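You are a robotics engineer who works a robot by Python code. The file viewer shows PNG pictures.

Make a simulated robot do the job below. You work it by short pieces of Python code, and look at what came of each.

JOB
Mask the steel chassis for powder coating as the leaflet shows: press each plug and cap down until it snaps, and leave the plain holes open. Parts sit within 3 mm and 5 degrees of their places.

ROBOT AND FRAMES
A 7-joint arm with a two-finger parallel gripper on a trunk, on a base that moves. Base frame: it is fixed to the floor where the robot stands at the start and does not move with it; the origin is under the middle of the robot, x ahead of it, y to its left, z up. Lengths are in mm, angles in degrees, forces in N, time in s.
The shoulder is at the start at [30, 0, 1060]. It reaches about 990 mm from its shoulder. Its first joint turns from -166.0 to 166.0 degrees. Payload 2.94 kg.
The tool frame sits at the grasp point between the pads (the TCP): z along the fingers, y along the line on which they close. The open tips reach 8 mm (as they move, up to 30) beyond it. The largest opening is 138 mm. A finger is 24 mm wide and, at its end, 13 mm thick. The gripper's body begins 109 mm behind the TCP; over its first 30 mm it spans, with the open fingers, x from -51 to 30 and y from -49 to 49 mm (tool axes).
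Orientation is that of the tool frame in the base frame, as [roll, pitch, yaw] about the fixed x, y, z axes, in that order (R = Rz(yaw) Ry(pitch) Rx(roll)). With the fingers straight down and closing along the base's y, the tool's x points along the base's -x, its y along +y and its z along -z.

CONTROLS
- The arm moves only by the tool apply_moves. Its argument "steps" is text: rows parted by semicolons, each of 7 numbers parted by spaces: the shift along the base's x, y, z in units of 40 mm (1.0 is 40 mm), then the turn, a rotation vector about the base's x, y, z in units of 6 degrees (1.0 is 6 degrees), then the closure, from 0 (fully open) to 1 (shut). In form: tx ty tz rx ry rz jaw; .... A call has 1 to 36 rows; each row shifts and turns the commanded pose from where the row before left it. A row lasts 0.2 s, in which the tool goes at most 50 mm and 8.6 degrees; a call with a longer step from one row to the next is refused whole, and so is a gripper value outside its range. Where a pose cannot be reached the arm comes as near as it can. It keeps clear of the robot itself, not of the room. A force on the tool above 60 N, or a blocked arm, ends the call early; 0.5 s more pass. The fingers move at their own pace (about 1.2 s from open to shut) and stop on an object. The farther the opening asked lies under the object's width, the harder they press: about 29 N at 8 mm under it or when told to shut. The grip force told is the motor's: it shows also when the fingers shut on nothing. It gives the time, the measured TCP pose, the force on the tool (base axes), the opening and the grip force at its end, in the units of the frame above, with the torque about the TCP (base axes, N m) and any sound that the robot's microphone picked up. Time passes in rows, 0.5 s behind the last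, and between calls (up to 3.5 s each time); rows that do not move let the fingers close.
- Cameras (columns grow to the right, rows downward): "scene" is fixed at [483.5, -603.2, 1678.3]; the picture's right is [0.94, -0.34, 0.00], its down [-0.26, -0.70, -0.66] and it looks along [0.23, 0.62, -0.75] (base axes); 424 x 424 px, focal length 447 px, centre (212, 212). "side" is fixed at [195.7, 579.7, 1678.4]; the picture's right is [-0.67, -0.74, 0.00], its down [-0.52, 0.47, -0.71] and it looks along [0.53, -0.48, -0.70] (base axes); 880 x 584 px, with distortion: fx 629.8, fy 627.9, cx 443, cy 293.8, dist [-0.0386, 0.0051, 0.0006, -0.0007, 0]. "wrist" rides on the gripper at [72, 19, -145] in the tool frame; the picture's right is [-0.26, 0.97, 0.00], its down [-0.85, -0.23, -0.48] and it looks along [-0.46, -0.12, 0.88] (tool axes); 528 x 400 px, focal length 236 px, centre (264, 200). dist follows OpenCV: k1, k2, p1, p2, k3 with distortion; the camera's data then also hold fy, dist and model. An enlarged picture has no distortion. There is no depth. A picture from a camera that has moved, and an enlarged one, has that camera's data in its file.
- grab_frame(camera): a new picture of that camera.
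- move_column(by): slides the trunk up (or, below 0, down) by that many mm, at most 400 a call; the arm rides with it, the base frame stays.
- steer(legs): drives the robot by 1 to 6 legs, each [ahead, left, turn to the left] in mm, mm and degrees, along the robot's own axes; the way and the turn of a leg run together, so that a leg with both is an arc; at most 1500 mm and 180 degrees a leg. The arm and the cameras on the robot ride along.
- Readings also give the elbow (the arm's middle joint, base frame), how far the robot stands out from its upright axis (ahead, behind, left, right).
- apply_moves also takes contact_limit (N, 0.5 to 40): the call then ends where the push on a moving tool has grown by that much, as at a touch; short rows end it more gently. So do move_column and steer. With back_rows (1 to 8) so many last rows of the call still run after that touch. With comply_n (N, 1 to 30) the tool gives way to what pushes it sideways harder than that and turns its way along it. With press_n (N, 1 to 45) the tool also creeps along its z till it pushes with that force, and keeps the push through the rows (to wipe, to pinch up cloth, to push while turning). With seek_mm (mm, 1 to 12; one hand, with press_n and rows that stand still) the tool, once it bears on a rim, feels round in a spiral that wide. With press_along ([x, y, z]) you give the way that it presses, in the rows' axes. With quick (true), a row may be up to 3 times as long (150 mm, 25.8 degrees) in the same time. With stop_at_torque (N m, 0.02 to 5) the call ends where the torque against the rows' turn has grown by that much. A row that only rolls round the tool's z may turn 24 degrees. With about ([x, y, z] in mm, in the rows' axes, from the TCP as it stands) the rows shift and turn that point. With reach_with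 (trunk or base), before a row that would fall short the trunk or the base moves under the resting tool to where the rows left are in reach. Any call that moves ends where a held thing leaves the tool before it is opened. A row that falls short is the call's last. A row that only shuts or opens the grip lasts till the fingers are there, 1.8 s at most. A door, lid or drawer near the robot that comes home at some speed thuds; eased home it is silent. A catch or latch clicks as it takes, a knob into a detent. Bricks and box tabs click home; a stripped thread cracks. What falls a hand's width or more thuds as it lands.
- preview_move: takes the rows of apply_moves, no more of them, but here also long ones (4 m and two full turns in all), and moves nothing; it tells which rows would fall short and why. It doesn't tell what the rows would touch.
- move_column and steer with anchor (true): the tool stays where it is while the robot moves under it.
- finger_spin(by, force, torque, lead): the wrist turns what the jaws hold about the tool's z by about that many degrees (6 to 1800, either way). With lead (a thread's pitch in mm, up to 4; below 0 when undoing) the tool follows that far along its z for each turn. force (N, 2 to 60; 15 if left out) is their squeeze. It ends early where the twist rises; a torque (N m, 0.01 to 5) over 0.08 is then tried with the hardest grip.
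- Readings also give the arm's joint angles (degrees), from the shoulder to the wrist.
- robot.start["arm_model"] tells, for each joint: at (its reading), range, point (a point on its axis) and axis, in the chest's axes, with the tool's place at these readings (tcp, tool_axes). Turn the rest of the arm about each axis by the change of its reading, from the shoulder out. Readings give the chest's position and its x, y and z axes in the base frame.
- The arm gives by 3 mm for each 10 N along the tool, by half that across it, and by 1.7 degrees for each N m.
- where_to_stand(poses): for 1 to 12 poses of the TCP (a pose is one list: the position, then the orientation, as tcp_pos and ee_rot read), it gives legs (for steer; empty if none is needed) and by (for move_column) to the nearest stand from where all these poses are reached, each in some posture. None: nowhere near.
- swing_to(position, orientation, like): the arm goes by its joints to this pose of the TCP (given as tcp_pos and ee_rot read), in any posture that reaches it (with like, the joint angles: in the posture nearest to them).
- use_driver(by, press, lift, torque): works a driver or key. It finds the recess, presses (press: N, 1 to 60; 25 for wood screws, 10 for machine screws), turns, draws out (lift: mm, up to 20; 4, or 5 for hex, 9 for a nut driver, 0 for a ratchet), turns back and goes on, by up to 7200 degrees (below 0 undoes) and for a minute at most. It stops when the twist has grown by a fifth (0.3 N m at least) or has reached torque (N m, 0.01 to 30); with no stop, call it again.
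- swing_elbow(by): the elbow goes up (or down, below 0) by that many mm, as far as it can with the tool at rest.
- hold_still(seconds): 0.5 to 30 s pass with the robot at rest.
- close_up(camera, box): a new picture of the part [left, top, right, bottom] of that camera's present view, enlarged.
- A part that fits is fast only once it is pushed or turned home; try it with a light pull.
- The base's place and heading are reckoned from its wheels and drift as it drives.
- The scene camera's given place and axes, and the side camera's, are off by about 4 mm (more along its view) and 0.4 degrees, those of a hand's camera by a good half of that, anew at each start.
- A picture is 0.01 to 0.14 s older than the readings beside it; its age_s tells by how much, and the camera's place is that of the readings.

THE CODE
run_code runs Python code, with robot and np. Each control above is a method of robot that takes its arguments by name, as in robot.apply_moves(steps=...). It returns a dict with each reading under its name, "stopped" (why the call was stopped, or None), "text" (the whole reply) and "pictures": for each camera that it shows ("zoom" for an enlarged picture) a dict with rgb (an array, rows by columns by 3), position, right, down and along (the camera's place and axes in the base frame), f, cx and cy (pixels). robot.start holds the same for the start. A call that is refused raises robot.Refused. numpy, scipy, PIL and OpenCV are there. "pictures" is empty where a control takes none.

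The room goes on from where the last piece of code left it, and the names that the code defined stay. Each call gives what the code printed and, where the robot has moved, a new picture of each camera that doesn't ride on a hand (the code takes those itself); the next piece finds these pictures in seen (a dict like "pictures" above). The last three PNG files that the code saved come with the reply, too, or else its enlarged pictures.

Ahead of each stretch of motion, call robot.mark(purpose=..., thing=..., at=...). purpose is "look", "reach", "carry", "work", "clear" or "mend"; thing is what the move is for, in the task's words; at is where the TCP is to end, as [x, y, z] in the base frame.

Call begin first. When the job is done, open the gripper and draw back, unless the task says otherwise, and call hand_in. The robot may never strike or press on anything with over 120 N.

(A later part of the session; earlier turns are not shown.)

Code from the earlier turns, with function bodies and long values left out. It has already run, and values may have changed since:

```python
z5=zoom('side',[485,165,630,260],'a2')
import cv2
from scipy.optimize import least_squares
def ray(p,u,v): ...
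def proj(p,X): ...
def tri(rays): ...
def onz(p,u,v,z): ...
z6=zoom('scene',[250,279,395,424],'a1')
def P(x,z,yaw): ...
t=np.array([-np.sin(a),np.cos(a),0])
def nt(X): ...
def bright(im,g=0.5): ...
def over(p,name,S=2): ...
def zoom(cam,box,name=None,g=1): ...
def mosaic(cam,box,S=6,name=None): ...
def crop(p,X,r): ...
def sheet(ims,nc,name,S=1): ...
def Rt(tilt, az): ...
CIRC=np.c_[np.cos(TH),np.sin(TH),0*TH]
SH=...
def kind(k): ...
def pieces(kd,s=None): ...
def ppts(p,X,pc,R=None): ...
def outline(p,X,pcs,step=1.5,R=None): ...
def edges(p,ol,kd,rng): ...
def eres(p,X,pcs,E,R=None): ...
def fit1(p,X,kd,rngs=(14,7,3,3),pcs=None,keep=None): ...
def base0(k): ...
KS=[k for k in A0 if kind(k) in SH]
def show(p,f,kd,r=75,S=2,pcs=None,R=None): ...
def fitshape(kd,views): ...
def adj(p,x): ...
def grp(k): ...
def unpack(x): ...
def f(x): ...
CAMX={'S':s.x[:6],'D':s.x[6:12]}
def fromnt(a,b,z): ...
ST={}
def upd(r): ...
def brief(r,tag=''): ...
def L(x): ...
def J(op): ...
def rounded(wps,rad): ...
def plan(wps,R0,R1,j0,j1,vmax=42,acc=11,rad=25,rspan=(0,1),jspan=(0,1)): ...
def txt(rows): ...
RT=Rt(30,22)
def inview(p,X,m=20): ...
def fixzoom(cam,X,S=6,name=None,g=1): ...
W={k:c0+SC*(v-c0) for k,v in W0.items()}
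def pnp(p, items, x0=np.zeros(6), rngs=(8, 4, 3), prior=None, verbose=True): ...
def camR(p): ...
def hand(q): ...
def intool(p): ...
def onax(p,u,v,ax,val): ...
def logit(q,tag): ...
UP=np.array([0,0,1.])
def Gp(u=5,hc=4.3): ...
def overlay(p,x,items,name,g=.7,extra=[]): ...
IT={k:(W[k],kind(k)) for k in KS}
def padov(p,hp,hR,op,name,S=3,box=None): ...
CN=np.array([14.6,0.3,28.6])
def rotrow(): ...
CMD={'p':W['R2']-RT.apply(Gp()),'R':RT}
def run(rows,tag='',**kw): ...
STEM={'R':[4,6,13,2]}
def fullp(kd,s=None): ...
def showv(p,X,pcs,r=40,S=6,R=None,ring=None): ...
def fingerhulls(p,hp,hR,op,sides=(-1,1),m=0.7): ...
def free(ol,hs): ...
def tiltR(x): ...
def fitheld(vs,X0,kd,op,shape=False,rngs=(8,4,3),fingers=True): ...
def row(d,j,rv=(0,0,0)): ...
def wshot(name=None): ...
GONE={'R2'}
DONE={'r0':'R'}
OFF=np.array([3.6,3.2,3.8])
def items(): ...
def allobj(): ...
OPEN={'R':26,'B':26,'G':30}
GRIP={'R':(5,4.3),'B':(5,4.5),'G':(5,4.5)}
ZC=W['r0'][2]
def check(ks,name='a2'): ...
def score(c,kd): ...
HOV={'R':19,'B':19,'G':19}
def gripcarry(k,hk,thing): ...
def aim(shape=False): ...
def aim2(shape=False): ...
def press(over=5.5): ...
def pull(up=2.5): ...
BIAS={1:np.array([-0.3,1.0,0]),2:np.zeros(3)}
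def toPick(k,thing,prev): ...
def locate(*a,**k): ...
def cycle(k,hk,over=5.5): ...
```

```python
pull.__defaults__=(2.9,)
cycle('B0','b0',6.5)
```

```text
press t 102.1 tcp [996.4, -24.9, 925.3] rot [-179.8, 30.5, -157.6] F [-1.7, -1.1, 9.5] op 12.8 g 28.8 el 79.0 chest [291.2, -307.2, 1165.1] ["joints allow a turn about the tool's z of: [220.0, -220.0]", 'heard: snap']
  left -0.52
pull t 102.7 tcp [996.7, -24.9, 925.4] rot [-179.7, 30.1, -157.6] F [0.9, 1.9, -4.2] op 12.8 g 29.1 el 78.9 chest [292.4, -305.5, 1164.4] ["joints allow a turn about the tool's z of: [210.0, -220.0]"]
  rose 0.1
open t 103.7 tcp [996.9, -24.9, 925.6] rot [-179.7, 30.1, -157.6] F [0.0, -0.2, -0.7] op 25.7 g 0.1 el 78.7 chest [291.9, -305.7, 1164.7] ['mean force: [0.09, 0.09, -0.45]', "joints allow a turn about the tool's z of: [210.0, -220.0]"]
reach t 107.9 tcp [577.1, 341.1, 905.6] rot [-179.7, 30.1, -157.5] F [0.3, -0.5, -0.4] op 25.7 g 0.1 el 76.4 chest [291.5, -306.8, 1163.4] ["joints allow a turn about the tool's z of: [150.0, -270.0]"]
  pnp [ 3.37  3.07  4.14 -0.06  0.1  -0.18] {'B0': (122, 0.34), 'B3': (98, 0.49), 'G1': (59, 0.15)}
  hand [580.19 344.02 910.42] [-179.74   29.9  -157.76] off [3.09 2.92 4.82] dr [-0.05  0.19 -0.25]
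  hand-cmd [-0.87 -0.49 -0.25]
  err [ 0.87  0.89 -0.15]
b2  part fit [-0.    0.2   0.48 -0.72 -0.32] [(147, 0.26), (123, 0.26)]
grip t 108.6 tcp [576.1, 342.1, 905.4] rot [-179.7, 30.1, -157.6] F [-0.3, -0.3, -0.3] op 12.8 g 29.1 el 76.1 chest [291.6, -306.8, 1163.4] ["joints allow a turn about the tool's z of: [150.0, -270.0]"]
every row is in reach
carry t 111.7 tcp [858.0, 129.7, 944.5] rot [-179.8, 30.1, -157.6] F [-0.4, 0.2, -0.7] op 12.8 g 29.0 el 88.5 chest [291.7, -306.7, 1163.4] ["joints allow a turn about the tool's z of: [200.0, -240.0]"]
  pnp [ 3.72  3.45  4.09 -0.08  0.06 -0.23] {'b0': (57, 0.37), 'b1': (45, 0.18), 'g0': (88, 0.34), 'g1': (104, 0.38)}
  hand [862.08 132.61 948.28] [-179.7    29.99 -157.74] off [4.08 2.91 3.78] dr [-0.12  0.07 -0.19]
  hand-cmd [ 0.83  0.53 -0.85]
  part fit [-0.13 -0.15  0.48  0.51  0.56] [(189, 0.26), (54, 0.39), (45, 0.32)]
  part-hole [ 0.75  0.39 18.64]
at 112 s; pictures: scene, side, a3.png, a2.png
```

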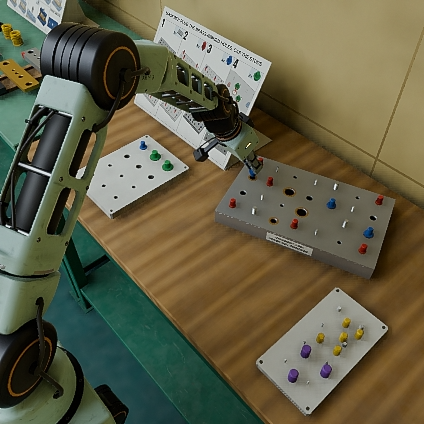

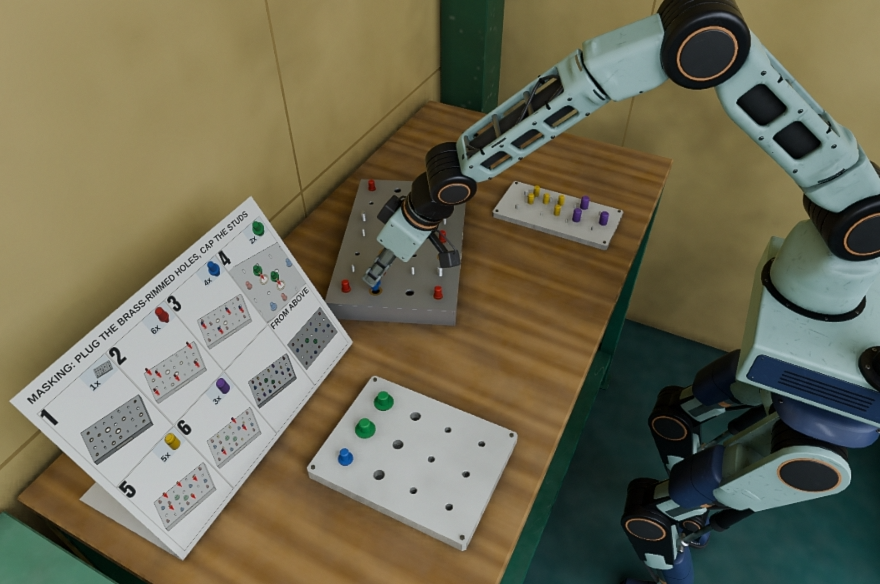

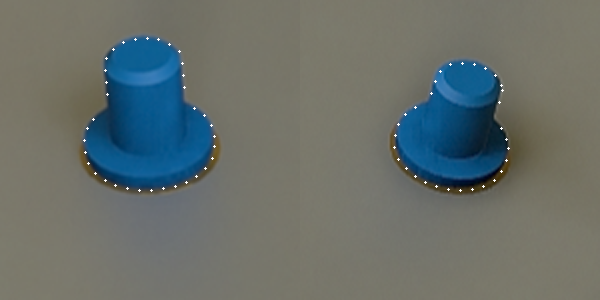

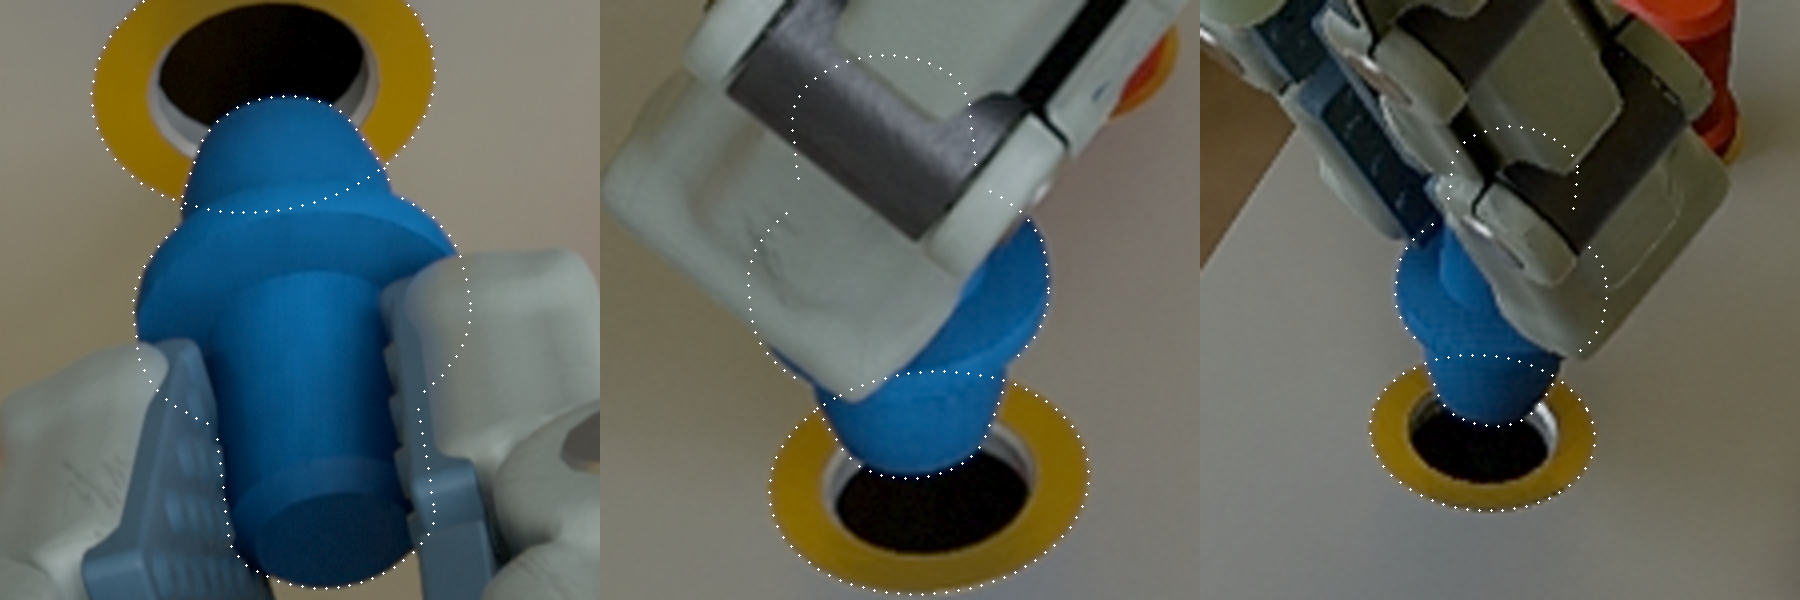

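```python
cycle('B3','b1',6.5)
```

```text
press t 113.3 tcp [857.8, 129.9, 926.0] rot [-179.7, 30.5, -157.6] F [-1.2, 0.6, 8.1] op 12.8 g 29.1 el 89.0 chest [291.5, -307.2, 1163.5] ["joints allow a turn about the tool's z of: [200.0, -250.0]", 'heard: snap']
  left 0.14
pull t 113.9 tcp [858.1, 130.0, 926.2] rot [-179.7, 29.9, -157.5] F [0.7, 1.5, -4.2] op 12.8 g 29.1 el 88.8 chest [292.5, -306.4, 1163.3] ["joints allow a turn about the tool's z of: [200.0, -240.0]"]
  rose 0.2
open t 114.9 tcp [858.3, 129.7, 926.5] rot [-179.7, 30.1, -157.7] F [0.1, 0.2, 0.0] op 25.6 g 0.1 el 88.7 chest [292.0, -306.8, 1163.6] ['mean force: [-0.1, -0.29, -0.31]', "joints allow a turn about the tool's z of: [200.0, -240.0]"]
reach t 118.0 tcp [628.9, 361.6, 907.0] rot [-179.7, 30.1, -157.7] F [0.4, 0.5, 0.9] op 25.6 g 0.1 el 65.6 chest [292.0, -306.8, 1163.5] ["joints allow a turn about the tool's z of: [140.0, -260.0]"]
  pnp [3.45 2.54 3.13 0.18 0.13 0.06] {'B3': (127, 0.38), 'G0': (108, 0.34), 'G1': (118, 0.36)}
  hand [632.37 365.18 911.46] [-179.91   29.91 -157.65] off [3.47 3.58 4.46] dr [0.1  0.25 0.15]
  hand-cmd [0.24 0.17 0.79]
  err [-0.24  0.23 -1.19]
b0  part fit [-0.03 -0.12  0.51  0.31 -0.25] [(165, 0.24), (114, 0.25)]
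grip t 118.7 tcp [627.0, 362.8, 906.7] rot [-179.8, 30.1, -157.7] F [-0.3, -0.2, 1.4] op 12.8 g 28.4 el 65.7 chest [292.7, -308.2, 1163.6] ["joints allow a turn about the tool's z of: [140.0, -260.0]"]
every row is in reach
carry t 122.3 tcp [845.6, -21.8, 945.8] rot [-179.6, 30.1, -157.5] F [-0.4, -0.3, -0.5] op 12.8 g 28.9 el 111.3 chest [292.8, -308.1, 1163.5] ["joints allow a turn about the tool's z of: [230.0, -250.0]"]
  pnp [ 3.32  2.97  3.73 -0.06  0.12 -0.24] {'b1': (56, 0.2)}
  hand [848.07 -18.98 950.4 ] [-179.71   29.94 -157.71] off [2.47 2.82 4.6 ] dr [ 0.03  0.19 -0.15]
  hand-cmd [-0.92  0.06  1.27]
  part fit [ 0.53 -0.49 -0.49 -1.52  0.35] [(194, 0.27), (38, 0.25), (28, 0.22)]
  part-hole [-0.32 -0.54 19.78]
at 122 s; pictures: scene, side, a3.png, a2.png
```

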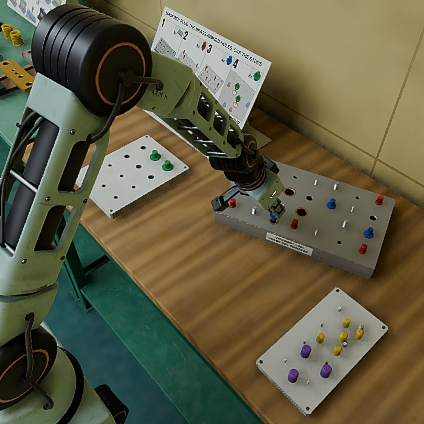

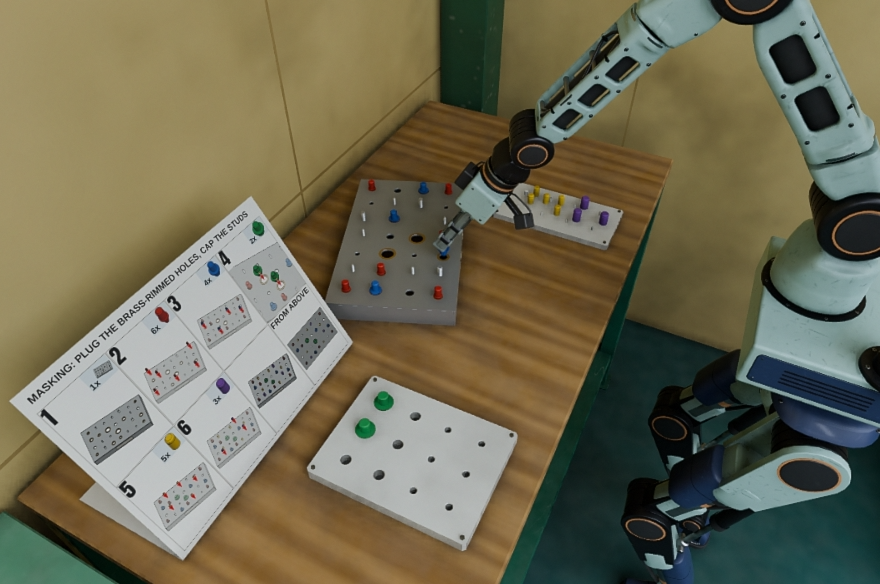

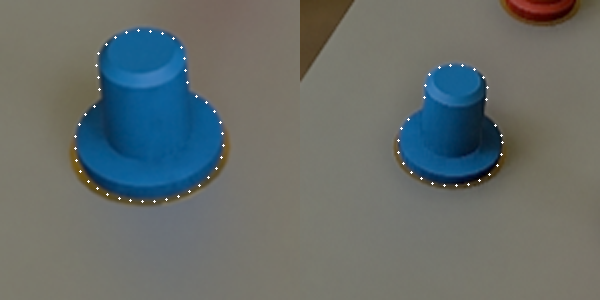

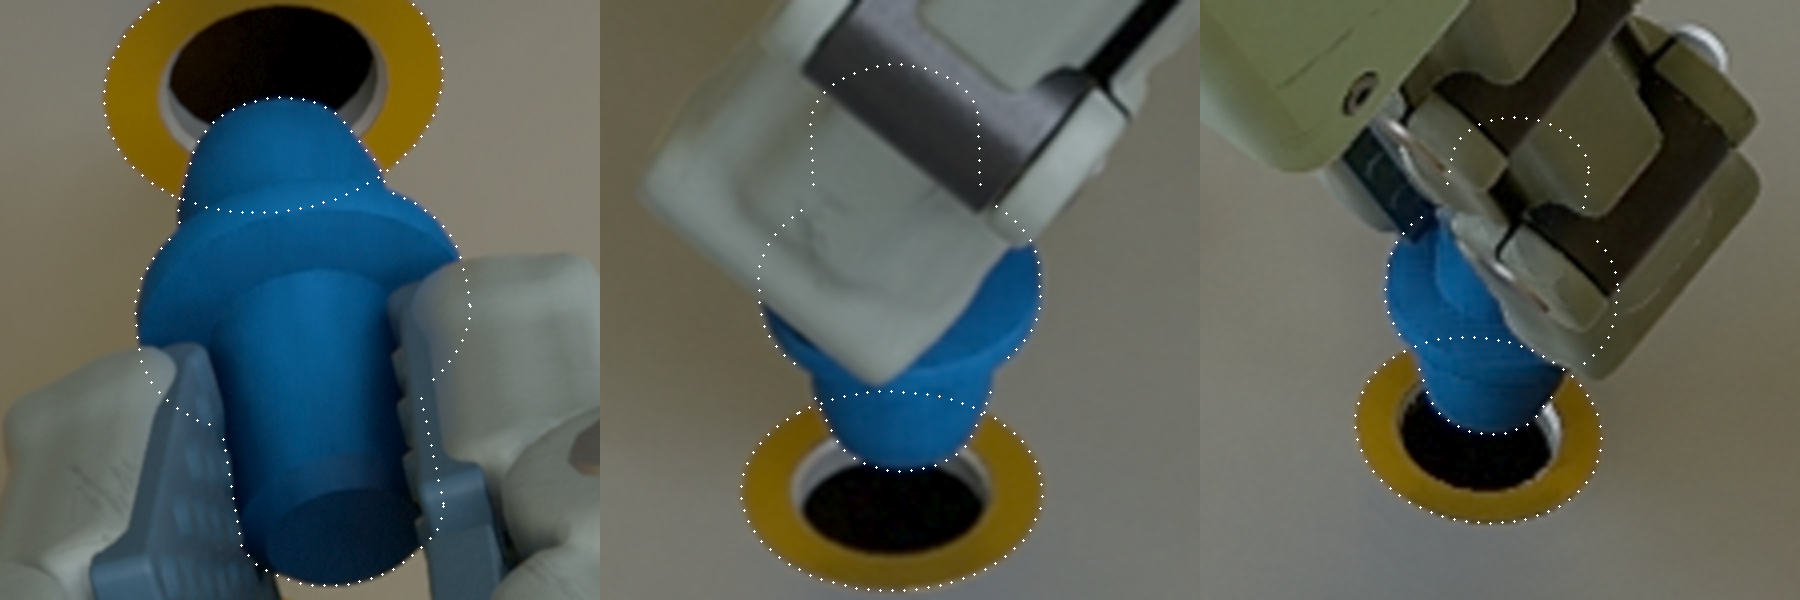

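```python
OPEN['G']=28
cycle('G0','g0',6.5)
```

```text
press t 124.0 tcp [844.4, -21.9, 926.3] rot [-179.8, 30.7, -157.6] F [-1.9, -2.1, 13.9] op 12.8 g 28.6 el 111.4 chest [289.9, -307.7, 1165.4] ["joints allow a turn about the tool's z of: [240.0, -250.0]", 'heard: snap']
  left 0.28
pull t 124.6 tcp [844.8, -21.9, 926.5] rot [-179.9, 30.0, -157.6] F [0.7, 1.6, -3.1] op 12.8 g 29.2 el 111.3 chest [290.9, -306.1, 1163.8] ["joints allow a turn about the tool's z of: [240.0, -250.0]"]
  rose 0.2
open t 125.2 tcp [846.3, -21.5, 929.1] rot [-179.8, 30.0, -157.6] F [0.5, -0.8, 0.2] op 27.7 g 0.0 el 111.2 chest [290.5, -306.3, 1164.2] ['mean force: [0.11, 0.52, -1.95]', "joints allow a turn about the tool's z of: [240.0, -250.0]"]
reach t 128.5 tcp [649.1, 313.3, 905.9] rot [-179.8, 30.0, -157.6] F [-0.2, 0.3, -0.3] op 27.7 g 0.0 el 78.7 chest [290.5, -306.3, 1163.8] ["joints allow a turn about the tool's z of: [160.0, -260.0]"]
  pnp [ 3.38  3.77  4.33  0.03  0.13 -0.24] {'G0': (132, 0.34), 'G1': (102, 0.21)}
  hand [652.5  315.03 909.99] [-179.73   29.81 -157.81] off [3.4  1.73 4.09] dr [-0.13  0.15 -0.25]
  hand-cmd [-0.08  1.06 -0.68]
  err [ 0.08 -0.66  0.28]
b1  part fit [-0.04  0.14  0.47 -0.44 -0.11] [(156, 0.31), (124, 0.3)]
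grip t 129.5 tcp [649.1, 313.2, 905.7] rot [-179.8, 30.0, -157.6] F [-0.1, 0.3, 0.6] op 16.7 g 28.2 el 78.7 chest [290.5, -306.3, 1163.8] ['mean force: [-0.37, -0.02, -0.02]', "joints allow a turn about the tool's z of: [160.0, -260.0]"]
every row is in reach
carry t 133.0 tcp [923.1, 51.3, 946.3] rot [-179.7, 30.5, -157.5] F [-0.4, 0.7, -0.8] op 16.7 g 28.5 el 87.7 chest [290.5, -306.3, 1163.8] ["joints allow a turn about the tool's z of: [210.0, -230.0]"]
  pnp [ 3.61  2.91  4.28 -0.18 -0.04 -0.22] {'g0': (72, 0.29), 'g1': (126, 0.24)}
  hand [926.62  53.4  949.35] [-179.59   30.44 -157.77] off [3.52 2.1  3.05] dr [-0.11  0.02 -0.33]
  hand-cmd [ 0.05 -0.02 -0.49]
  part fit [ 0.12 -0.26  0.29 -0.23  0.51] [(262, 0.36), (80, 0.38), (43, 0.22)]
  part-hole [ 0.57 -0.2  19.87]
at 133 s; pictures: scene, side, a3.png, a2.png
```

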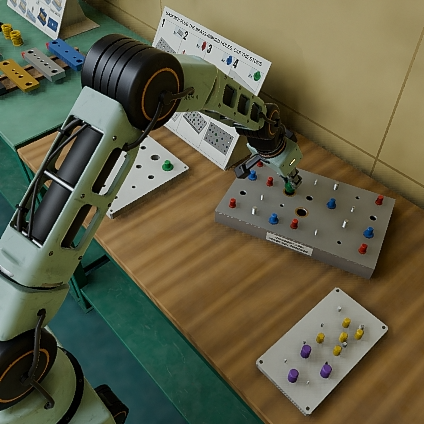

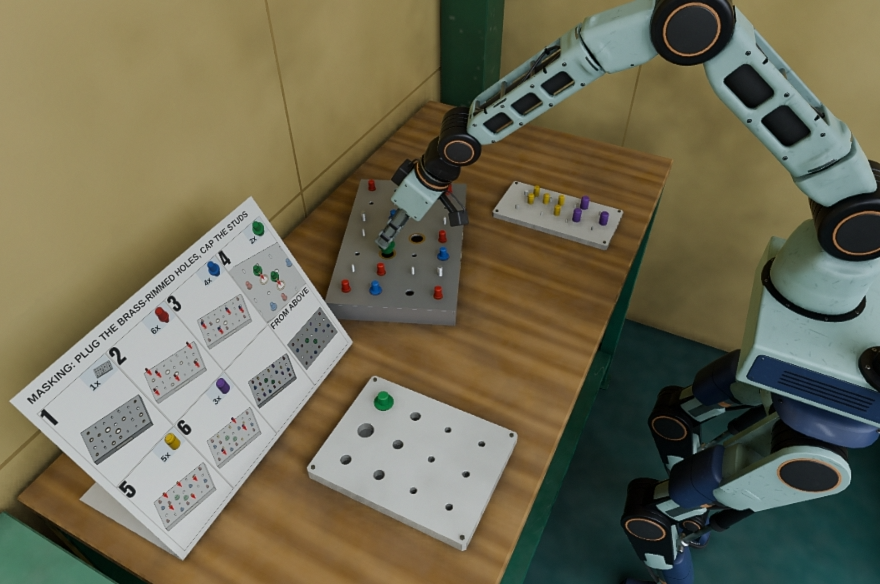

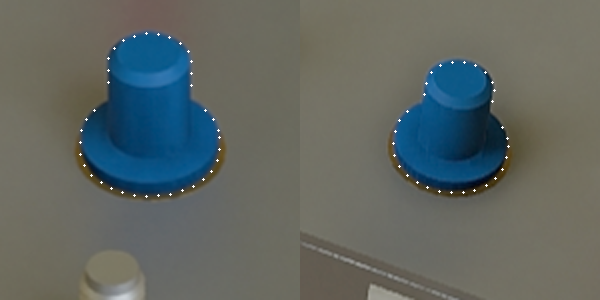

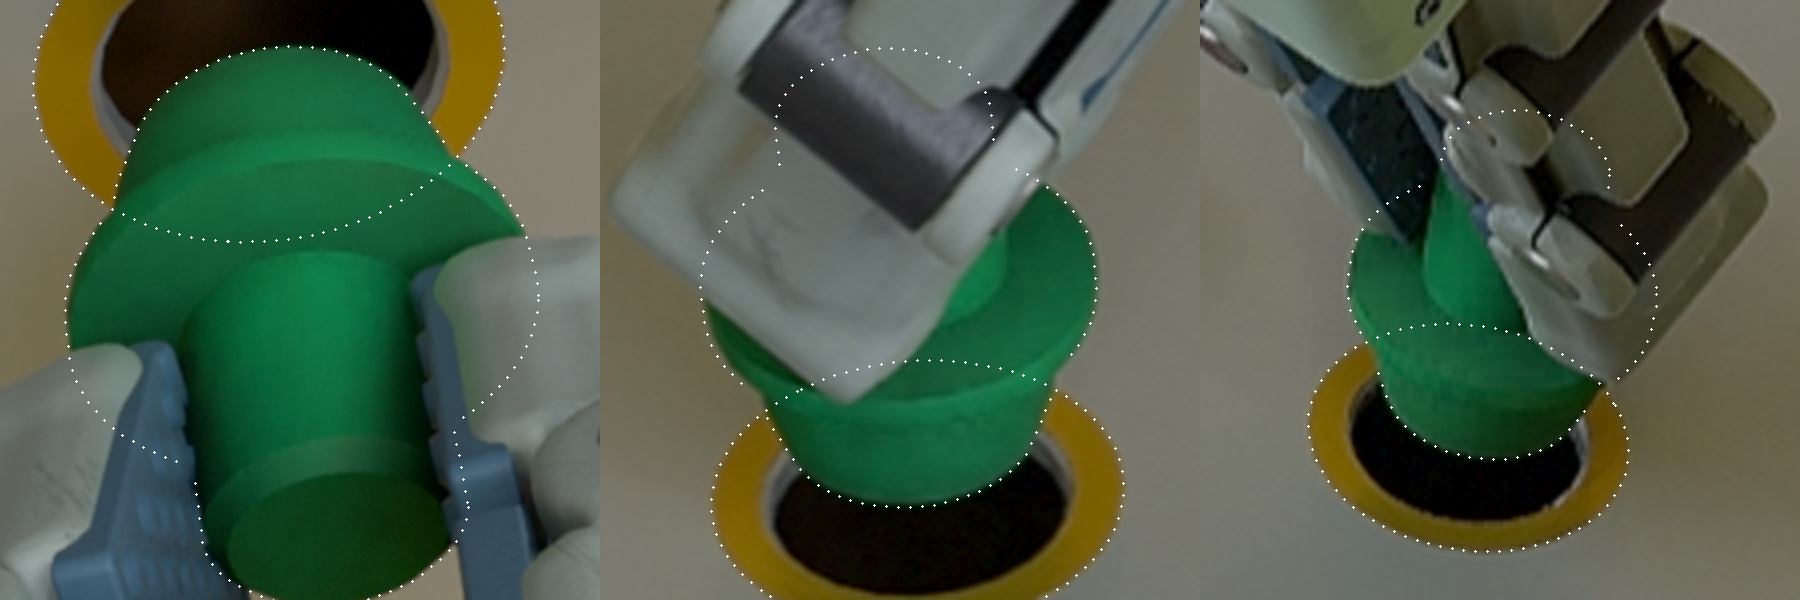

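```python
cycle('G1','g1',7.5)
```

```text
press t 134.6 tcp [923.2, 51.4, 924.3] rot [-179.9, 30.8, -157.5] F [-1.2, 0.2, 12.7] op 16.7 g 28.7 el 87.7 chest [290.4, -307.6, 1164.1] ["joints allow a turn about the tool's z of: [210.0, -230.0]", 'heard: snap']
  left -2.13
pull t 135.2 tcp [923.4, 51.4, 924.4] rot [-179.8, 30.4, -157.5] F [3.0, 3.2, -3.2] op 16.7 g 29.1 el 87.8 chest [292.1, -307.1, 1163.7] ["joints allow a turn about the tool's z of: [210.0, -230.0]"]
  rose 0.1
open t 135.9 tcp [921.4, 49.4, 927.5] rot [-179.9, 30.3, -157.6] F [0.5, -0.3, 1.3] op 27.7 g 0.2 el 87.8 chest [291.7, -307.4, 1163.9] ['mean force: [0.64, 0.76, -0.95]', "joints allow a turn about the tool's z of: [210.0, -230.0]"]
reach t 139.1 tcp [668.5, 260.3, 905.1] rot [-179.9, 30.3, -157.6] F [-0.1, 0.5, -0.6] op 27.7 g 0.1 el 89.8 chest [291.7, -307.5, 1163.9] ["joints allow a turn about the tool's z of: [170.0, -270.0]"]
  pnp [ 3.79  3.69  4.42 -0.05  0.11 -0.23] {'G1': (132, 0.33)}
  hand [672.92 263.29 910.26] [-179.86   30.16 -157.85] off [4.42 2.99 5.16] dr [-0.09  0.12 -0.27]
  hand-cmd [-0.13  0.35 -0.41]
  err [0.13 0.05 0.01]
g0  part fit [-0.04 -0.07  0.35  0.15  0.31] [(196, 0.21), (152, 0.29)]
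grip t 139.6 tcp [668.6, 260.4, 905.1] rot [-179.9, 30.3, -157.6] F [0.7, 0.2, 0.8] op 16.4 g 29.0 el 89.8 chest [291.7, -307.4, 1163.9] ['mean force: [0.15, -0.11, 0.08]', "joints allow a turn about the tool's z of: [170.0, -270.0]"]
every row is in reach
carry t 143.0 tcp [918.6, -20.2, 946.0] rot [-179.8, 30.3, -157.4] F [-0.1, 0.9, 0.5] op 16.4 g 29.1 el 96.8 chest [291.8, -307.3, 1163.9] ["joints allow a turn about the tool's z of: [220.0, -230.0]"]
  pnp [ 3.32  0.75  5.17 -0.06  0.12 -0.24] {'g1': (71, 0.19)}
  hand [922.27 -18.07 950.68] [-179.98   30.12 -157.8 ] off [3.67 2.13 4.68] dr [ 0.07  0.23 -0.31]
  hand-cmd [-0.84 -0.67  0.56]
  part fit [ 0.42 -0.36 -0.21 -0.7   2.19] [(273, 0.4), (80, 0.36), (44, 0.12)]
  part-hole [-0.47 -0.97 20.35]
at 143 s; pictures: scene, side, a3.png, a2.png
```

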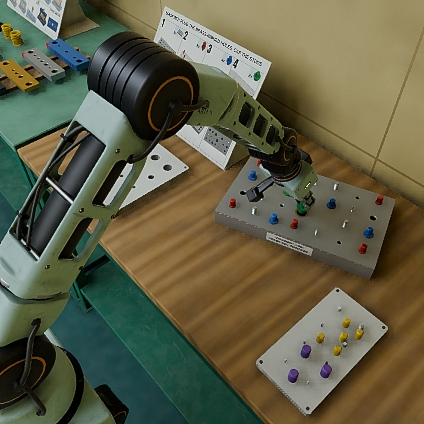

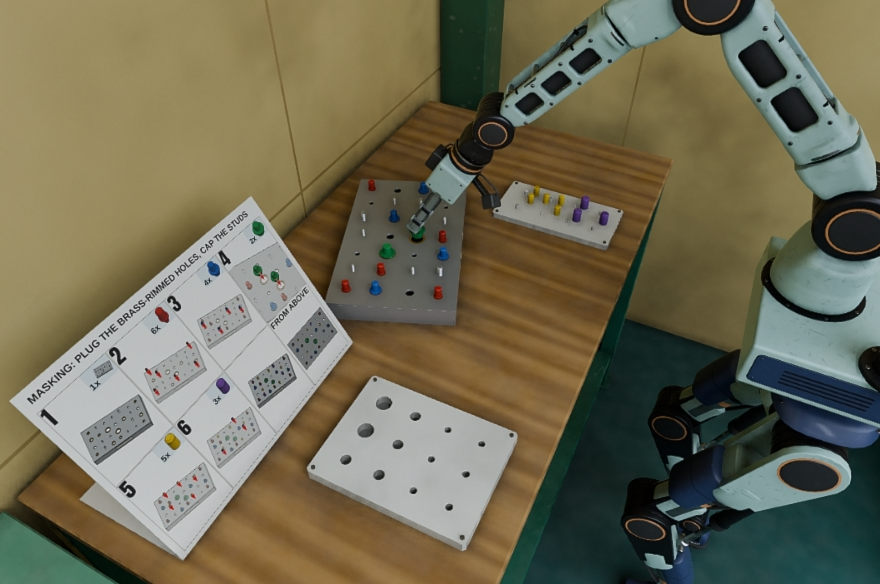

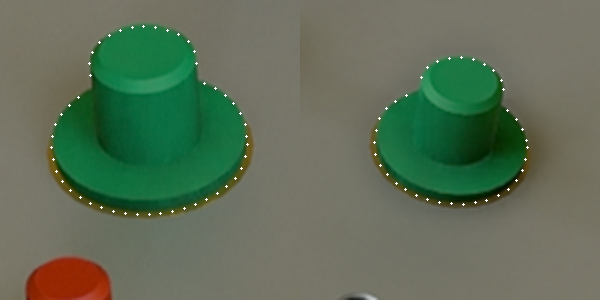

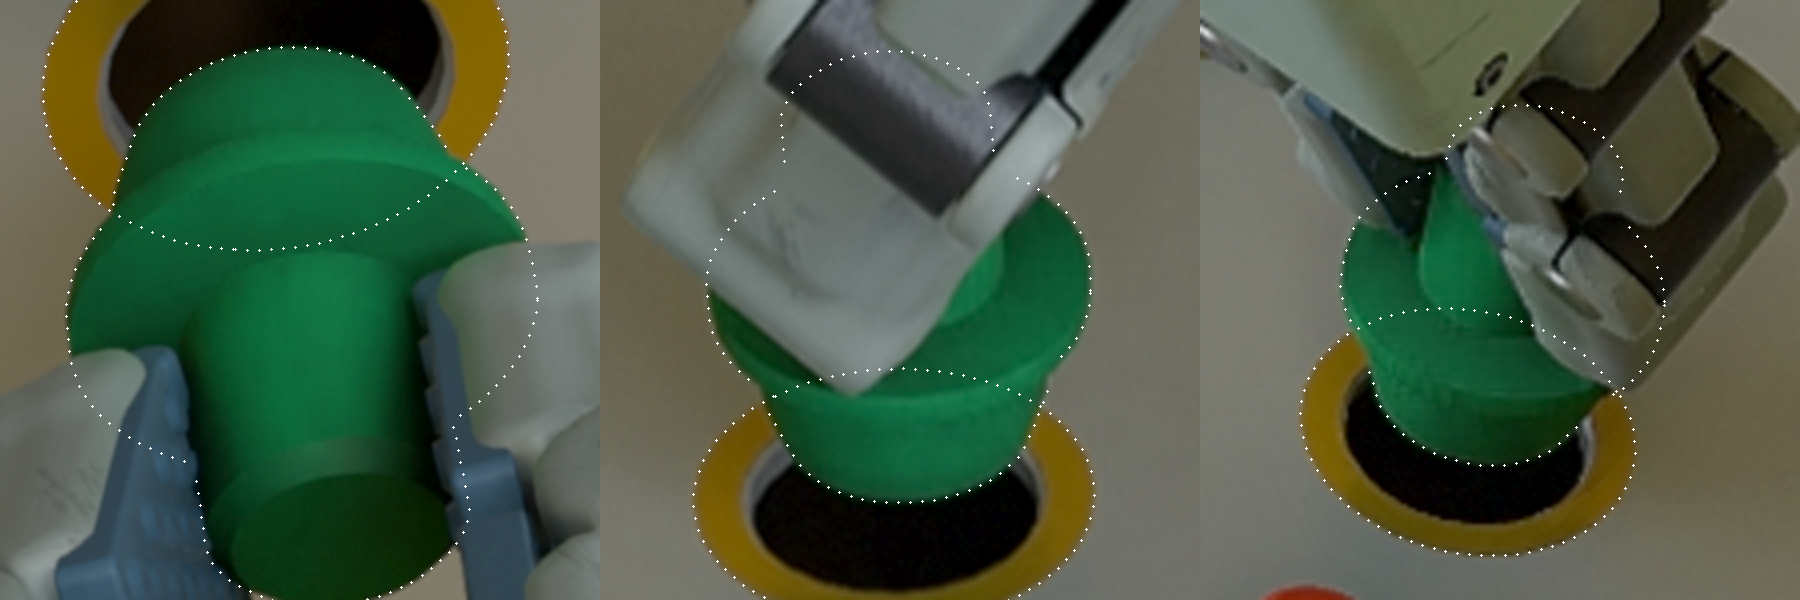

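```python
def half(p): q=dict(p);q['cx']=p['cx']-.5;q['cy']=p['cy']-.5;return q
PEG={}
for i,(a_,b_,rr) in enumerate([((262,86),(195,245),3.8),((328,138),(250,161),3.8),((277,189),(396,204),3.8),((212,133),(343,286),2.3),((159,182),(494,329),2.3),((104,236),(650,374),2.3),((226,243),(543,242),2.3),((169,301),(693,287),2.3)]):
    X,e=tri([ray(adj(half(z6),CAMX['S']),*a_),ray(adj(half(z5),CAMX['D']),*b_)]);PEG['peg%d'%i]=(X,rr);print(i,nt(X),X[2]-W['CY0'][2],np.round(e,2))
for k in KS:
    if grp(k)==2: print(k,nt(W[k]))
def surf(X,pcs):
    out=[]
    for pc in pcs:
        for (r0,z0),(r1,z1) in zip(pc[:-1],pc[1:]):
            for s in np.linspace(0,1,max(2,int(abs(z1-z0)))): out.append(CIRC[::3]*(r0+s*(r1-r0))+[0,0,z0+s*(z1-z0)])
    return np.vstack(out)+X
def clear(X,R,G,op,obs,w_):
    hp=X-R.apply(G);best=(99,None)
    for k,Q in obs.items():
        q=R.inv().apply(Q-hp);dz=CN[2]+0.7-q[:,2];ay=np.abs(q[:,1]-CN[1])
        d1=np.linalg.norm(np.maximum(np.c_[np.abs(q[:,0]-2.6)-12,-dz,ay-(op/2+13+0.11*dz.clip(0)),w_/2-ay],0),axis=1)
        d2=np.hypot(np.maximum(np.abs(q[:,0]-2.6)-14,0),np.maximum(np.hypot(ay-op/2-16,q[:,2]+6)-9.5,0))
        d=min(d1.min(),d2.min())
        if d<best[0]: best=(round(float(d),1),k)
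    return best
def obst(excl):
    o={k:surf(W[k],pieces(kind(k))) for k in KS if grp(k)==2 and k not in excl}
    o.update({k:surf(np.r_[X[:2],W['CY0'][2]],[[(rr,0),(rr,X[2]-W['CY0'][2])]]) for k,(X,rr) in PEG.items()});return o
for order in [['CY0','CY1','CY2','CY3','CY4','CP0','CP1','CP2'],['CY3'],['CY4'],['CY2'],['CY0','CY2','CY1']]:
    gone=[]
    for k in order:
        gone.append(k);w_=2*SH[kind(k)][0]
        print(k,[(az,)+clear(W[k],Rt(30,az),Gp(5,6 if kind(k)=='CY' else 8),w_+7,obst(gone),w_) for az in (-45,-30,-15,0,10,22,35)])
    print()
```

```text
0 [ 727.87 -575.94  872.51] 6.792762625647924 [0.39 0.39]
1 [ 728.03 -630.55  873.59] 7.875228386768299 [0.17 0.17]
2 [ 672.34 -629.69  873.04] 7.325468346837965 [0.04 0.04]
3 [ 672.77 -575.43  873.28] 7.559391389967232 [0.37 0.37]
4 [ 617.98 -574.51  873.92] 8.202096702365111 [0.25 0.25]
5 [ 563.11 -574.78  873.42] 7.700136985149243 [0.1 0.1]
6 [ 617.99 -630.26  873.44] 7.722639146492838 [0.3 0.3]
7 [ 563.03 -629.69  872.03] 6.316838583793697 [0.81 0.81]
CP0 [ 548.49 -604.91  865.72]
CP1 [ 601.83 -590.36  865.72]
CP2 [ 599.81 -639.78  865.72]
CY0 [ 644.79 -591.16  865.72]
CY1 [ 648.44 -628.96  865.72]
CY2 [ 679.34 -620.35  865.72]
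CY3 [ 709.08 -605.24  865.72]
CY4 [ 707.06 -636.82  865.72]
CY0 [(-45, 2.9, 'CP1'), (-30, 2.2, 'CP1'), (-15, 4.3, 'CY1'), (0, 4.4, 'CY1'), (10, 6.3, 'CY1'), (22, 7.5, 'CY1'), (35, 6.9, 'CY1')]
CY1 [(-45, 1.5, 'CY2'), (-30, 0.0, 'CY2'), (-15, 0.0, 'CY2'), (0, 2.9, 'CY2'), (10, 5.9, 'CY2'), (22, 8.3, 'CY2'), (35, 10.3, 'CY2')]
CY2 [(-45, 1.7, 'peg2'), (-30, 0.3, 'peg2'), (-15, 0.0, 'peg2'), (0, 0.0, 'CY3'), (10, 0.0, 'peg2'), (22, 0.0, 'peg2'), (35, 0.0, 'peg2')]
CY3 [(-45, 5.7, 'CY4'), (-30, 1.1, 'CY4'), (-15, 0.0, 'CY4'), (0, 0.1, 'CY4'), (10, 1.0, 'CY4'), (22, 0.9, 'CY4'), (35, 0.0, 'CY4')]
CY4 [(-45, 0.0, 'peg1'), (-30, 2.3, 'peg1'), (-15, 4.8, 'peg1'), (0, 6.8, 'peg1'), (10, 7.9, 'peg1'), (22, 8.8, 'peg1'), (35, 10.0, 'peg1')]
CP0 [(-45, 12.9, 'peg5'), (-30, 7.7, 'peg5'), (-15, 5.6, 'peg5'), (0, 6.9, 'peg5'), (10, 7.8, 'peg5'), (22, 9.3, 'peg5'), (35, 6.7, 'peg7')]
CP1 [(-45, 0.7, 'peg4'), (-30, 0.0, 'peg4'), (-15, 2.2, 'peg4'), (0, 5.0, 'peg4'), (10, 6.7, 'peg4'), (22, 8.5, 'peg4'), (35, 9.8, 'CP2')]
CP2 [(-45, 0.1, 'peg6'), (-30, 2.7, 'peg6'), (-15, 5.3, 'peg6'), (0, 7.5, 'peg6'), (10, 8.8, 'peg6'), (22, 10.0, 'peg6'), (35, 11.2, 'peg6')]

CY3 [(-45, 2.9, 'CY2'), (-30, 1.1, 'CY4'), (-15, 0.0, 'CY2'), (0, 0.1, 'CY4'), (10, 1.0, 'CY4'), (22, 0.9, 'CY4'), (35, 0.0, 'CY4')]

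CY4 [(-45, 0.0, 'peg1'), (-30, 2.3, 'peg1'), (-15, 0.0, 'CY3'), (0, 0.0, 'CY3'), (10, 0.5, 'CY3'), (22, 1.2, 'CY3'), (35, 0.3, 'CY3')]

CY2 [(-45, 1.1, 'CY1'), (-30, 0.0, 'CY1'), (-15, 0.0, 'peg2'), (0, 0.0, 'CY3'), (10, 0.0, 'peg2'), (22, 0.0, 'peg2'), (35, 0.0, 'peg2')]

CY0 [(-45, 2.9, 'CP1'), (-30, 2.2, 'CP1'), (-15, 4.3, 'CY1'), (0, 4.4, 'CY1'), (10, 6.3, 'CY1'), (22, 7.5, 'CY1'), (35, 6.9, 'CY1')]
CY2 [(-45, 1.1, 'CY1'), (-30, 0.0, 'CY1'), (-15, 0.0, 'peg2'), (0, 0.0, 'CY3'), (10, 0.0, 'peg2'), (22, 0.0, 'peg2'), (35, 0.0, 'peg2')]
CY1 [(-45, 3.8, 'peg2'), (-30, 6.4, 'peg2'), (-15, 6.8, 'CP2'), (0, 10.0, 'peg2'), (10, 10.7, 'peg2'), (22, 11.6, 'peg2'), (35, 10.3, 'peg2')]
at 143 s; pictures: none, as the robot has not moved
```

```python
for u,hc,op in [(2.5,9,20),(3,9.5,20),(3,9.5,22),(2,8.5,20)]: print(u,hc,op,clear(W['CY2'],RT,Gp(u,hc),op,obst(['CY0','CY1','CY2']),12.9),clear(W['CY2'],RT,Gp(u,hc),op,{k:v for k,v in obst(['CY0','CY1','CY2']).items() if k!='peg2'},12.9))
print(ST['r']['joint angles'])
FIT={'r0':[.07,-.15,.23,.36,.41],'r5':[-.13,.12,.37,-.55,.63],'r1':[-.12,-.13,.3,.19,-.11],'r2':[.02,-.1,.27,.44,.2],'r4':[-.48,-.17,.39,.24,-.61],'r3':[.44,.07,.49,.5,1.78],'b3':[-.16,-.02,.56,-.36,-.43],'b2':[0,.2,.48,-.72,-.32],'b0':[-.03,-.12,.51,.31,-.25],'b1':[-.04,.14,.47,-.44,-.11],'g0':[-.04,-.07,.35,.15,.31]}
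def placed(k):
    f=np.array(FIT.get(k,[0,0,.35,0,0]));return W[k]+f[:3]+(tiltR(f[3:])[:,2]-UP)*9
def items():
    it={k:IT[k] for k in KS if k not in GONE and k not in DONE}
    it.update({k:(placed(k),kd) for k,kd in DONE.items()});return it
OPEN.update(CY=24,CP=28);GRIP.update(CY=(5,6),CP=(5,8));HOV.update(CY=21.5,CP=25)
def toPick(k,thing,prev,up=0,op=None,side=0,rel=None):
    kd=kind(k);j=J(op or OPEN[kd]);j0=J(rel) if rel else j
    tgt0=W[k]-RT.apply(Gp(*GRIP[kd]))+t*side;tgt=tgt0-BIAS[grp(k)]+UP*up;p0=CMD['p'].copy();zc=ZC+48-RT.apply(Gp())[2]
    rows=plan([p0,[*p0[:2],zc],[*tgt[:2],zc-10],tgt],RT,RT,j0,j,rad=[(18,50),(50,26)],acc=10,jspan=(.3,.55))
    if rel: rows[:,6]=np.where(rows[:,6]==j0,j0,j)
    pv=robot.preview_move(steps=txt(rows))['text'];print(pv);assert 'every row' in pv
    robot.mark(purpose='clear',thing=prev,at=L(p0-OFF))
    run([row([0,0,0],j0)],'open')
    robot.mark(purpose='reach',thing=thing,at=L(tgt0-OFF))
    r=run(rows,'reach');print(r['joint angles'])
    q=locate(k+'at',(100,90,480,290),name='a1');print('  err',tgt0-ST['hp']);return q
press(7.5);pull()
q=toPick('CY0','yellow cap','green plug',up=2,rel=28)
```

```text
2.5 9 20 (1.5, 'peg2') (2.7, 'CY4')
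3 9.5 20 (1.7, 'peg2') (3.3, 'CY4')
3 9.5 22 (1.7, 'peg2') (3.3, 'CY4')
2 8.5 20 (1.6, 'peg2') (2.1, 'CY4')
[-0.8, 40.6, 3.1, 96.8, -14.8, 12.7, 15.9]
press t 144.6 tcp [919.5, -20.2, 925.7] rot [180.0, 30.7, -157.7] F [-1.6, -1.1, 12.1] op 16.4 g 28.9 el 96.7 chest [289.7, -308.1, 1164.7] ["joints allow a turn about the tool's z of: [230.0, -230.0]", 'heard: snap']
  left 0.05
pull t 145.2 tcp [919.7, -20.2, 925.9] rot [179.9, 30.4, -157.6] F [2.2, 2.5, -4.6] op 16.4 g 28.8 el 96.9 chest [292.8, -306.3, 1162.8] ["joints allow a turn about the tool's z of: [230.0, -230.0]"]
  rose 0.2
every row is in reach
open t 146.2 tcp [920.3, -21.1, 926.6] rot [180.0, 30.3, -157.6] F [-0.1, -0.2, 0.9] op 27.4 g 0.0 el 96.8 chest [291.3, -306.3, 1164.4] ['mean force: [0.02, 0.59, -0.58]', "joints allow a turn about the tool's z of: [230.0, -230.0]"]
reach t 149.5 tcp [809.4, -311.6, 900.2] rot [-179.7, 30.3, -157.4] F [-0.1, 0.4, 0.0] op 23.6 g 0.2 el 128.4 chest [291.2, -306.4, 1164.4] ["joints allow a turn about the tool's z of: [310.0, -220.0]"]
[58.0, 35.1, 28.5, 128.4, -21.0, -5.2, -16.5]
  pnp [ 2.72  3.63  3.89 -0.04  0.2  -0.25] {'Y2': (36, 0.33), 'CP1': (174, 0.34), 'CP2': (174, 0.36), 'CY1': (36, 0.44), 'CY3': (88, 0.33), 'r3': (76, 0.78), 'g1': (78, 0.5)}
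  hand [ 813.52 -309.31  904.86] [-179.73   30.11 -157.72] off [4.12 2.29 4.66] dr [-0.05  0.18 -0.3 ]
  hand-cmd [ 0.29  0.04 -0.92]
  err [-0.29 -0.04 -1.08]
at 149 s; pictures: scene, side, a1.png
```

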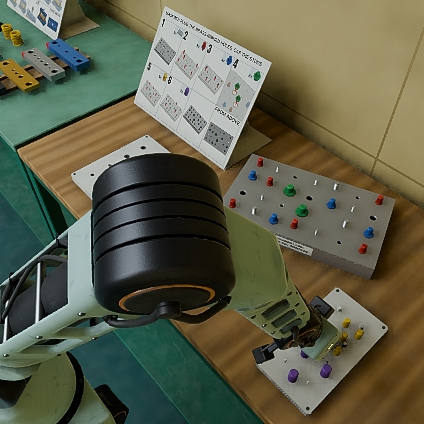

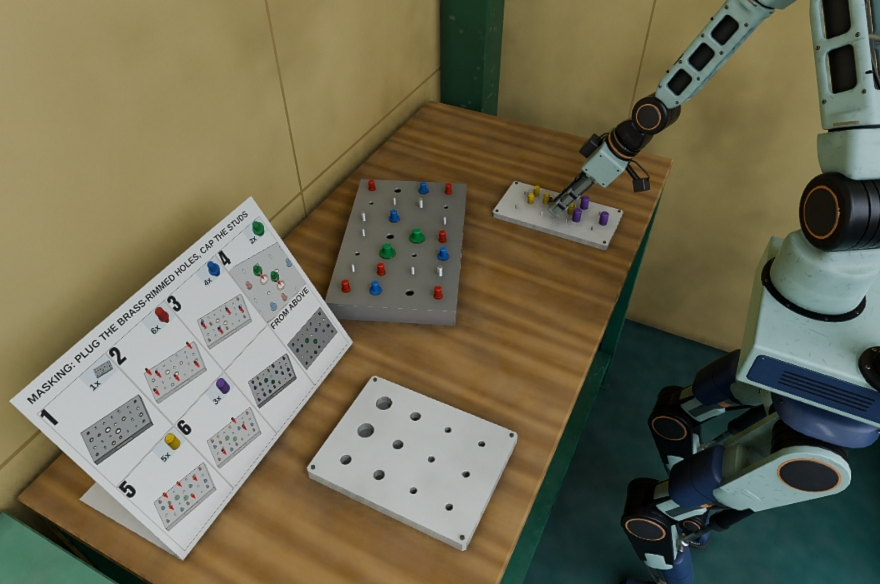

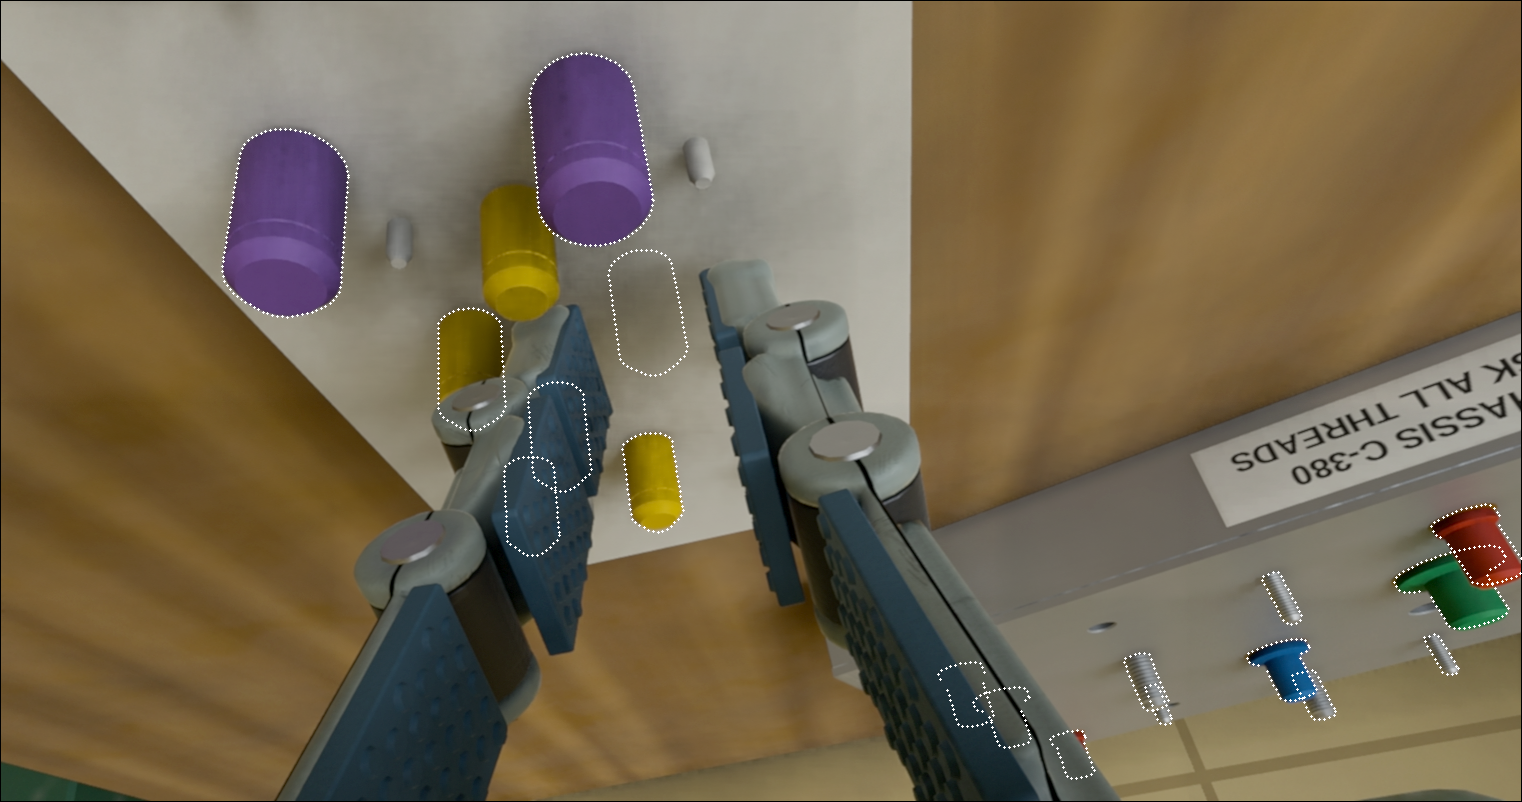

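```python
X=onz(q,523,303,W['CY0'][2]+22.5)-UP*22.5;print(nt(X),nt(W['CY0']))
vD=adj(fixzoom('side',W['CY0']+UP*8,name='a1',g=.7),CAMX['D']);vS=adj(fixzoom('scene',W['CY1']+UP*8,4,name='a2',g=.7),CAMX['S'])
def refit(k,X,vs,op=None):
    kd=kind(k);op=op or ST['r']['opening'];x=np.zeros(2)
    for rng in (6,3,3):
        Es=[]
        for p in vs:
            ol=outline(p,X+[*x,0],pieces(kd),2);dk=np.linalg.norm(X-p['position'])
            hs=fingerhulls(p,ST['hp'],ST['hR'],op)+[cv2.convexHull(ppts(p,W[kk],pieces(kind(kk))[0]).astype(np.float32)) for kk in KS if grp(kk)==2 and kk!=k and kk not in GONE and inview(p,W[kk],-50)]
            ol=ol[free(ol,hs)];Es.append(edges(p,ol,kd,rng) if len(ol) and inview(p,X,-20) else np.zeros((0,5)))
        s=least_squares(lambda x:np.concatenate([eres(p,X+[*x,0],pieces(kd),E) for p,E in zip(vs,Es)]+[x/5]),x,loss='cauchy',f_scale=max(.7,rng/4));x=s.x
    print(k,'moved',(X+[*x,0]-W[k])[:2],[len(E) for E in Es],round(float(np.median(np.abs(s.fun))),2));return X+[*x,0]
W['CY0']=refit('CY0',X,[q,vD,vS]);IT['CY0']=(W['CY0'],'CY');print(nt(W['CY0']))
for k in ['CY1','CY2','CY3','CY4','CP0','CP1','CP2']: refit(k,W[k],[q,vD,vS])
for order in [['CY0','CY1'],['CY1','CY0']]:
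    gone=[]
    for k in order:
        gone.append(k);w_=2*SH[kind(k)][0]
        for g_ in [(5,6),(3,9.5)]: print(k,g_,[(az,)+clear(W[k],Rt(30,az),Gp(*g_),w_+7,obst(gone),w_) for az in (-30,-15,0,10,22,35,50)])
check(['g1'],'a3')
```

```text
[ 620.2  -608.27  865.72] [ 644.79 -591.16  865.72]
CY0 moved [-15.6  -25.23] [121, 29, 0] 0.15
[ 620.88 -608.71  865.72]
CY1 moved [0.17 0.04] [53, 0, 9] 0.08
CY2 moved [-0.09  0.05] [0, 92, 15] 0.15
CY3 moved [-0.07 -0.03] [133, 80, 0] 0.21
CY4 moved [-0.06  0.01] [0, 67, 62] 0.15
CP0 moved [-0.02  0.04] [0, 120, 81] 0.14
CP1 moved [0.05 0.04] [233, 103, 0] 0.21
CP2 moved [ 0.01 -0.04] [258, 92, 76] 0.18
CY0 (5, 6) [(-30, 2.4, 'CP1'), (-15, 2.6, 'CP1'), (0, 0.6, 'CP1'), (10, 0.0, 'CP1'), (22, 0.0, 'CP1'), (35, 0.0, 'CP1'), (50, 0.0, 'CP1')]
CY0 (3, 9.5) [(-30, 3.7, 'CP2'), (-15, 4.9, 'CP2'), (0, 3.6, 'CP2'), (10, 1.9, 'CP2'), (22, 0.0, 'CP1'), (35, 0.0, 'CP1'), (50, 0.0, 'CP1')]
CY1 (5, 6) [(-30, 0.0, 'CY2'), (-15, 0.0, 'CY2'), (0, 2.9, 'CY2'), (10, 5.9, 'CY2'), (22, 8.3, 'CY2'), (35, 10.3, 'CY2'), (50, 8.8, 'CY2')]
CY1 (3, 9.5) [(-30, 0.0, 'CY2'), (-15, 0.0, 'CY2'), (0, 1.4, 'CY2'), (10, 4.0, 'CY2'), (22, 6.4, 'CY2'), (35, 8.4, 'CY2'), (50, 6.9, 'CY2')]
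CY1 (5, 6) [(-30, 0.0, 'CY2'), (-15, 0.0, 'CY2'), (0, 2.9, 'CY2'), (10, 5.9, 'CY2'), (22, 6.6, 'CY0'), (35, 2.6, 'CY0'), (50, 0.0, 'CY0')]
CY1 (3, 9.5) [(-30, 0.0, 'CY2'), (-15, 0.0, 'CY2'), (0, 1.4, 'CY2'), (10, 4.0, 'CY2'), (22, 6.4, 'CY2'), (35, 6.1, 'CY0'), (50, 2.1, 'CY0')]
CY0 (5, 6) [(-30, 2.4, 'CP1'), (-15, 2.6, 'CP1'), (0, 0.6, 'CP1'), (10, 0.0, 'CP1'), (22, 0.0, 'CP1'), (35, 0.0, 'CP1'), (50, 0.0, 'CP1')]
CY0 (3, 9.5) [(-30, 3.7, 'CP2'), (-15, 4.9, 'CP2'), (0, 3.6, 'CP2'), (10, 1.9, 'CP2'), (22, 0.0, 'CP1'), (35, 0.0, 'CP1'), (50, 0.0, 'CP1')]
g1  part fit [ 0.02 -0.05  0.4  -0.09  0.32] [(190, 0.25), (158, 0.26)]
at 149 s; pictures: a1.png, a2.png, a3.png
```

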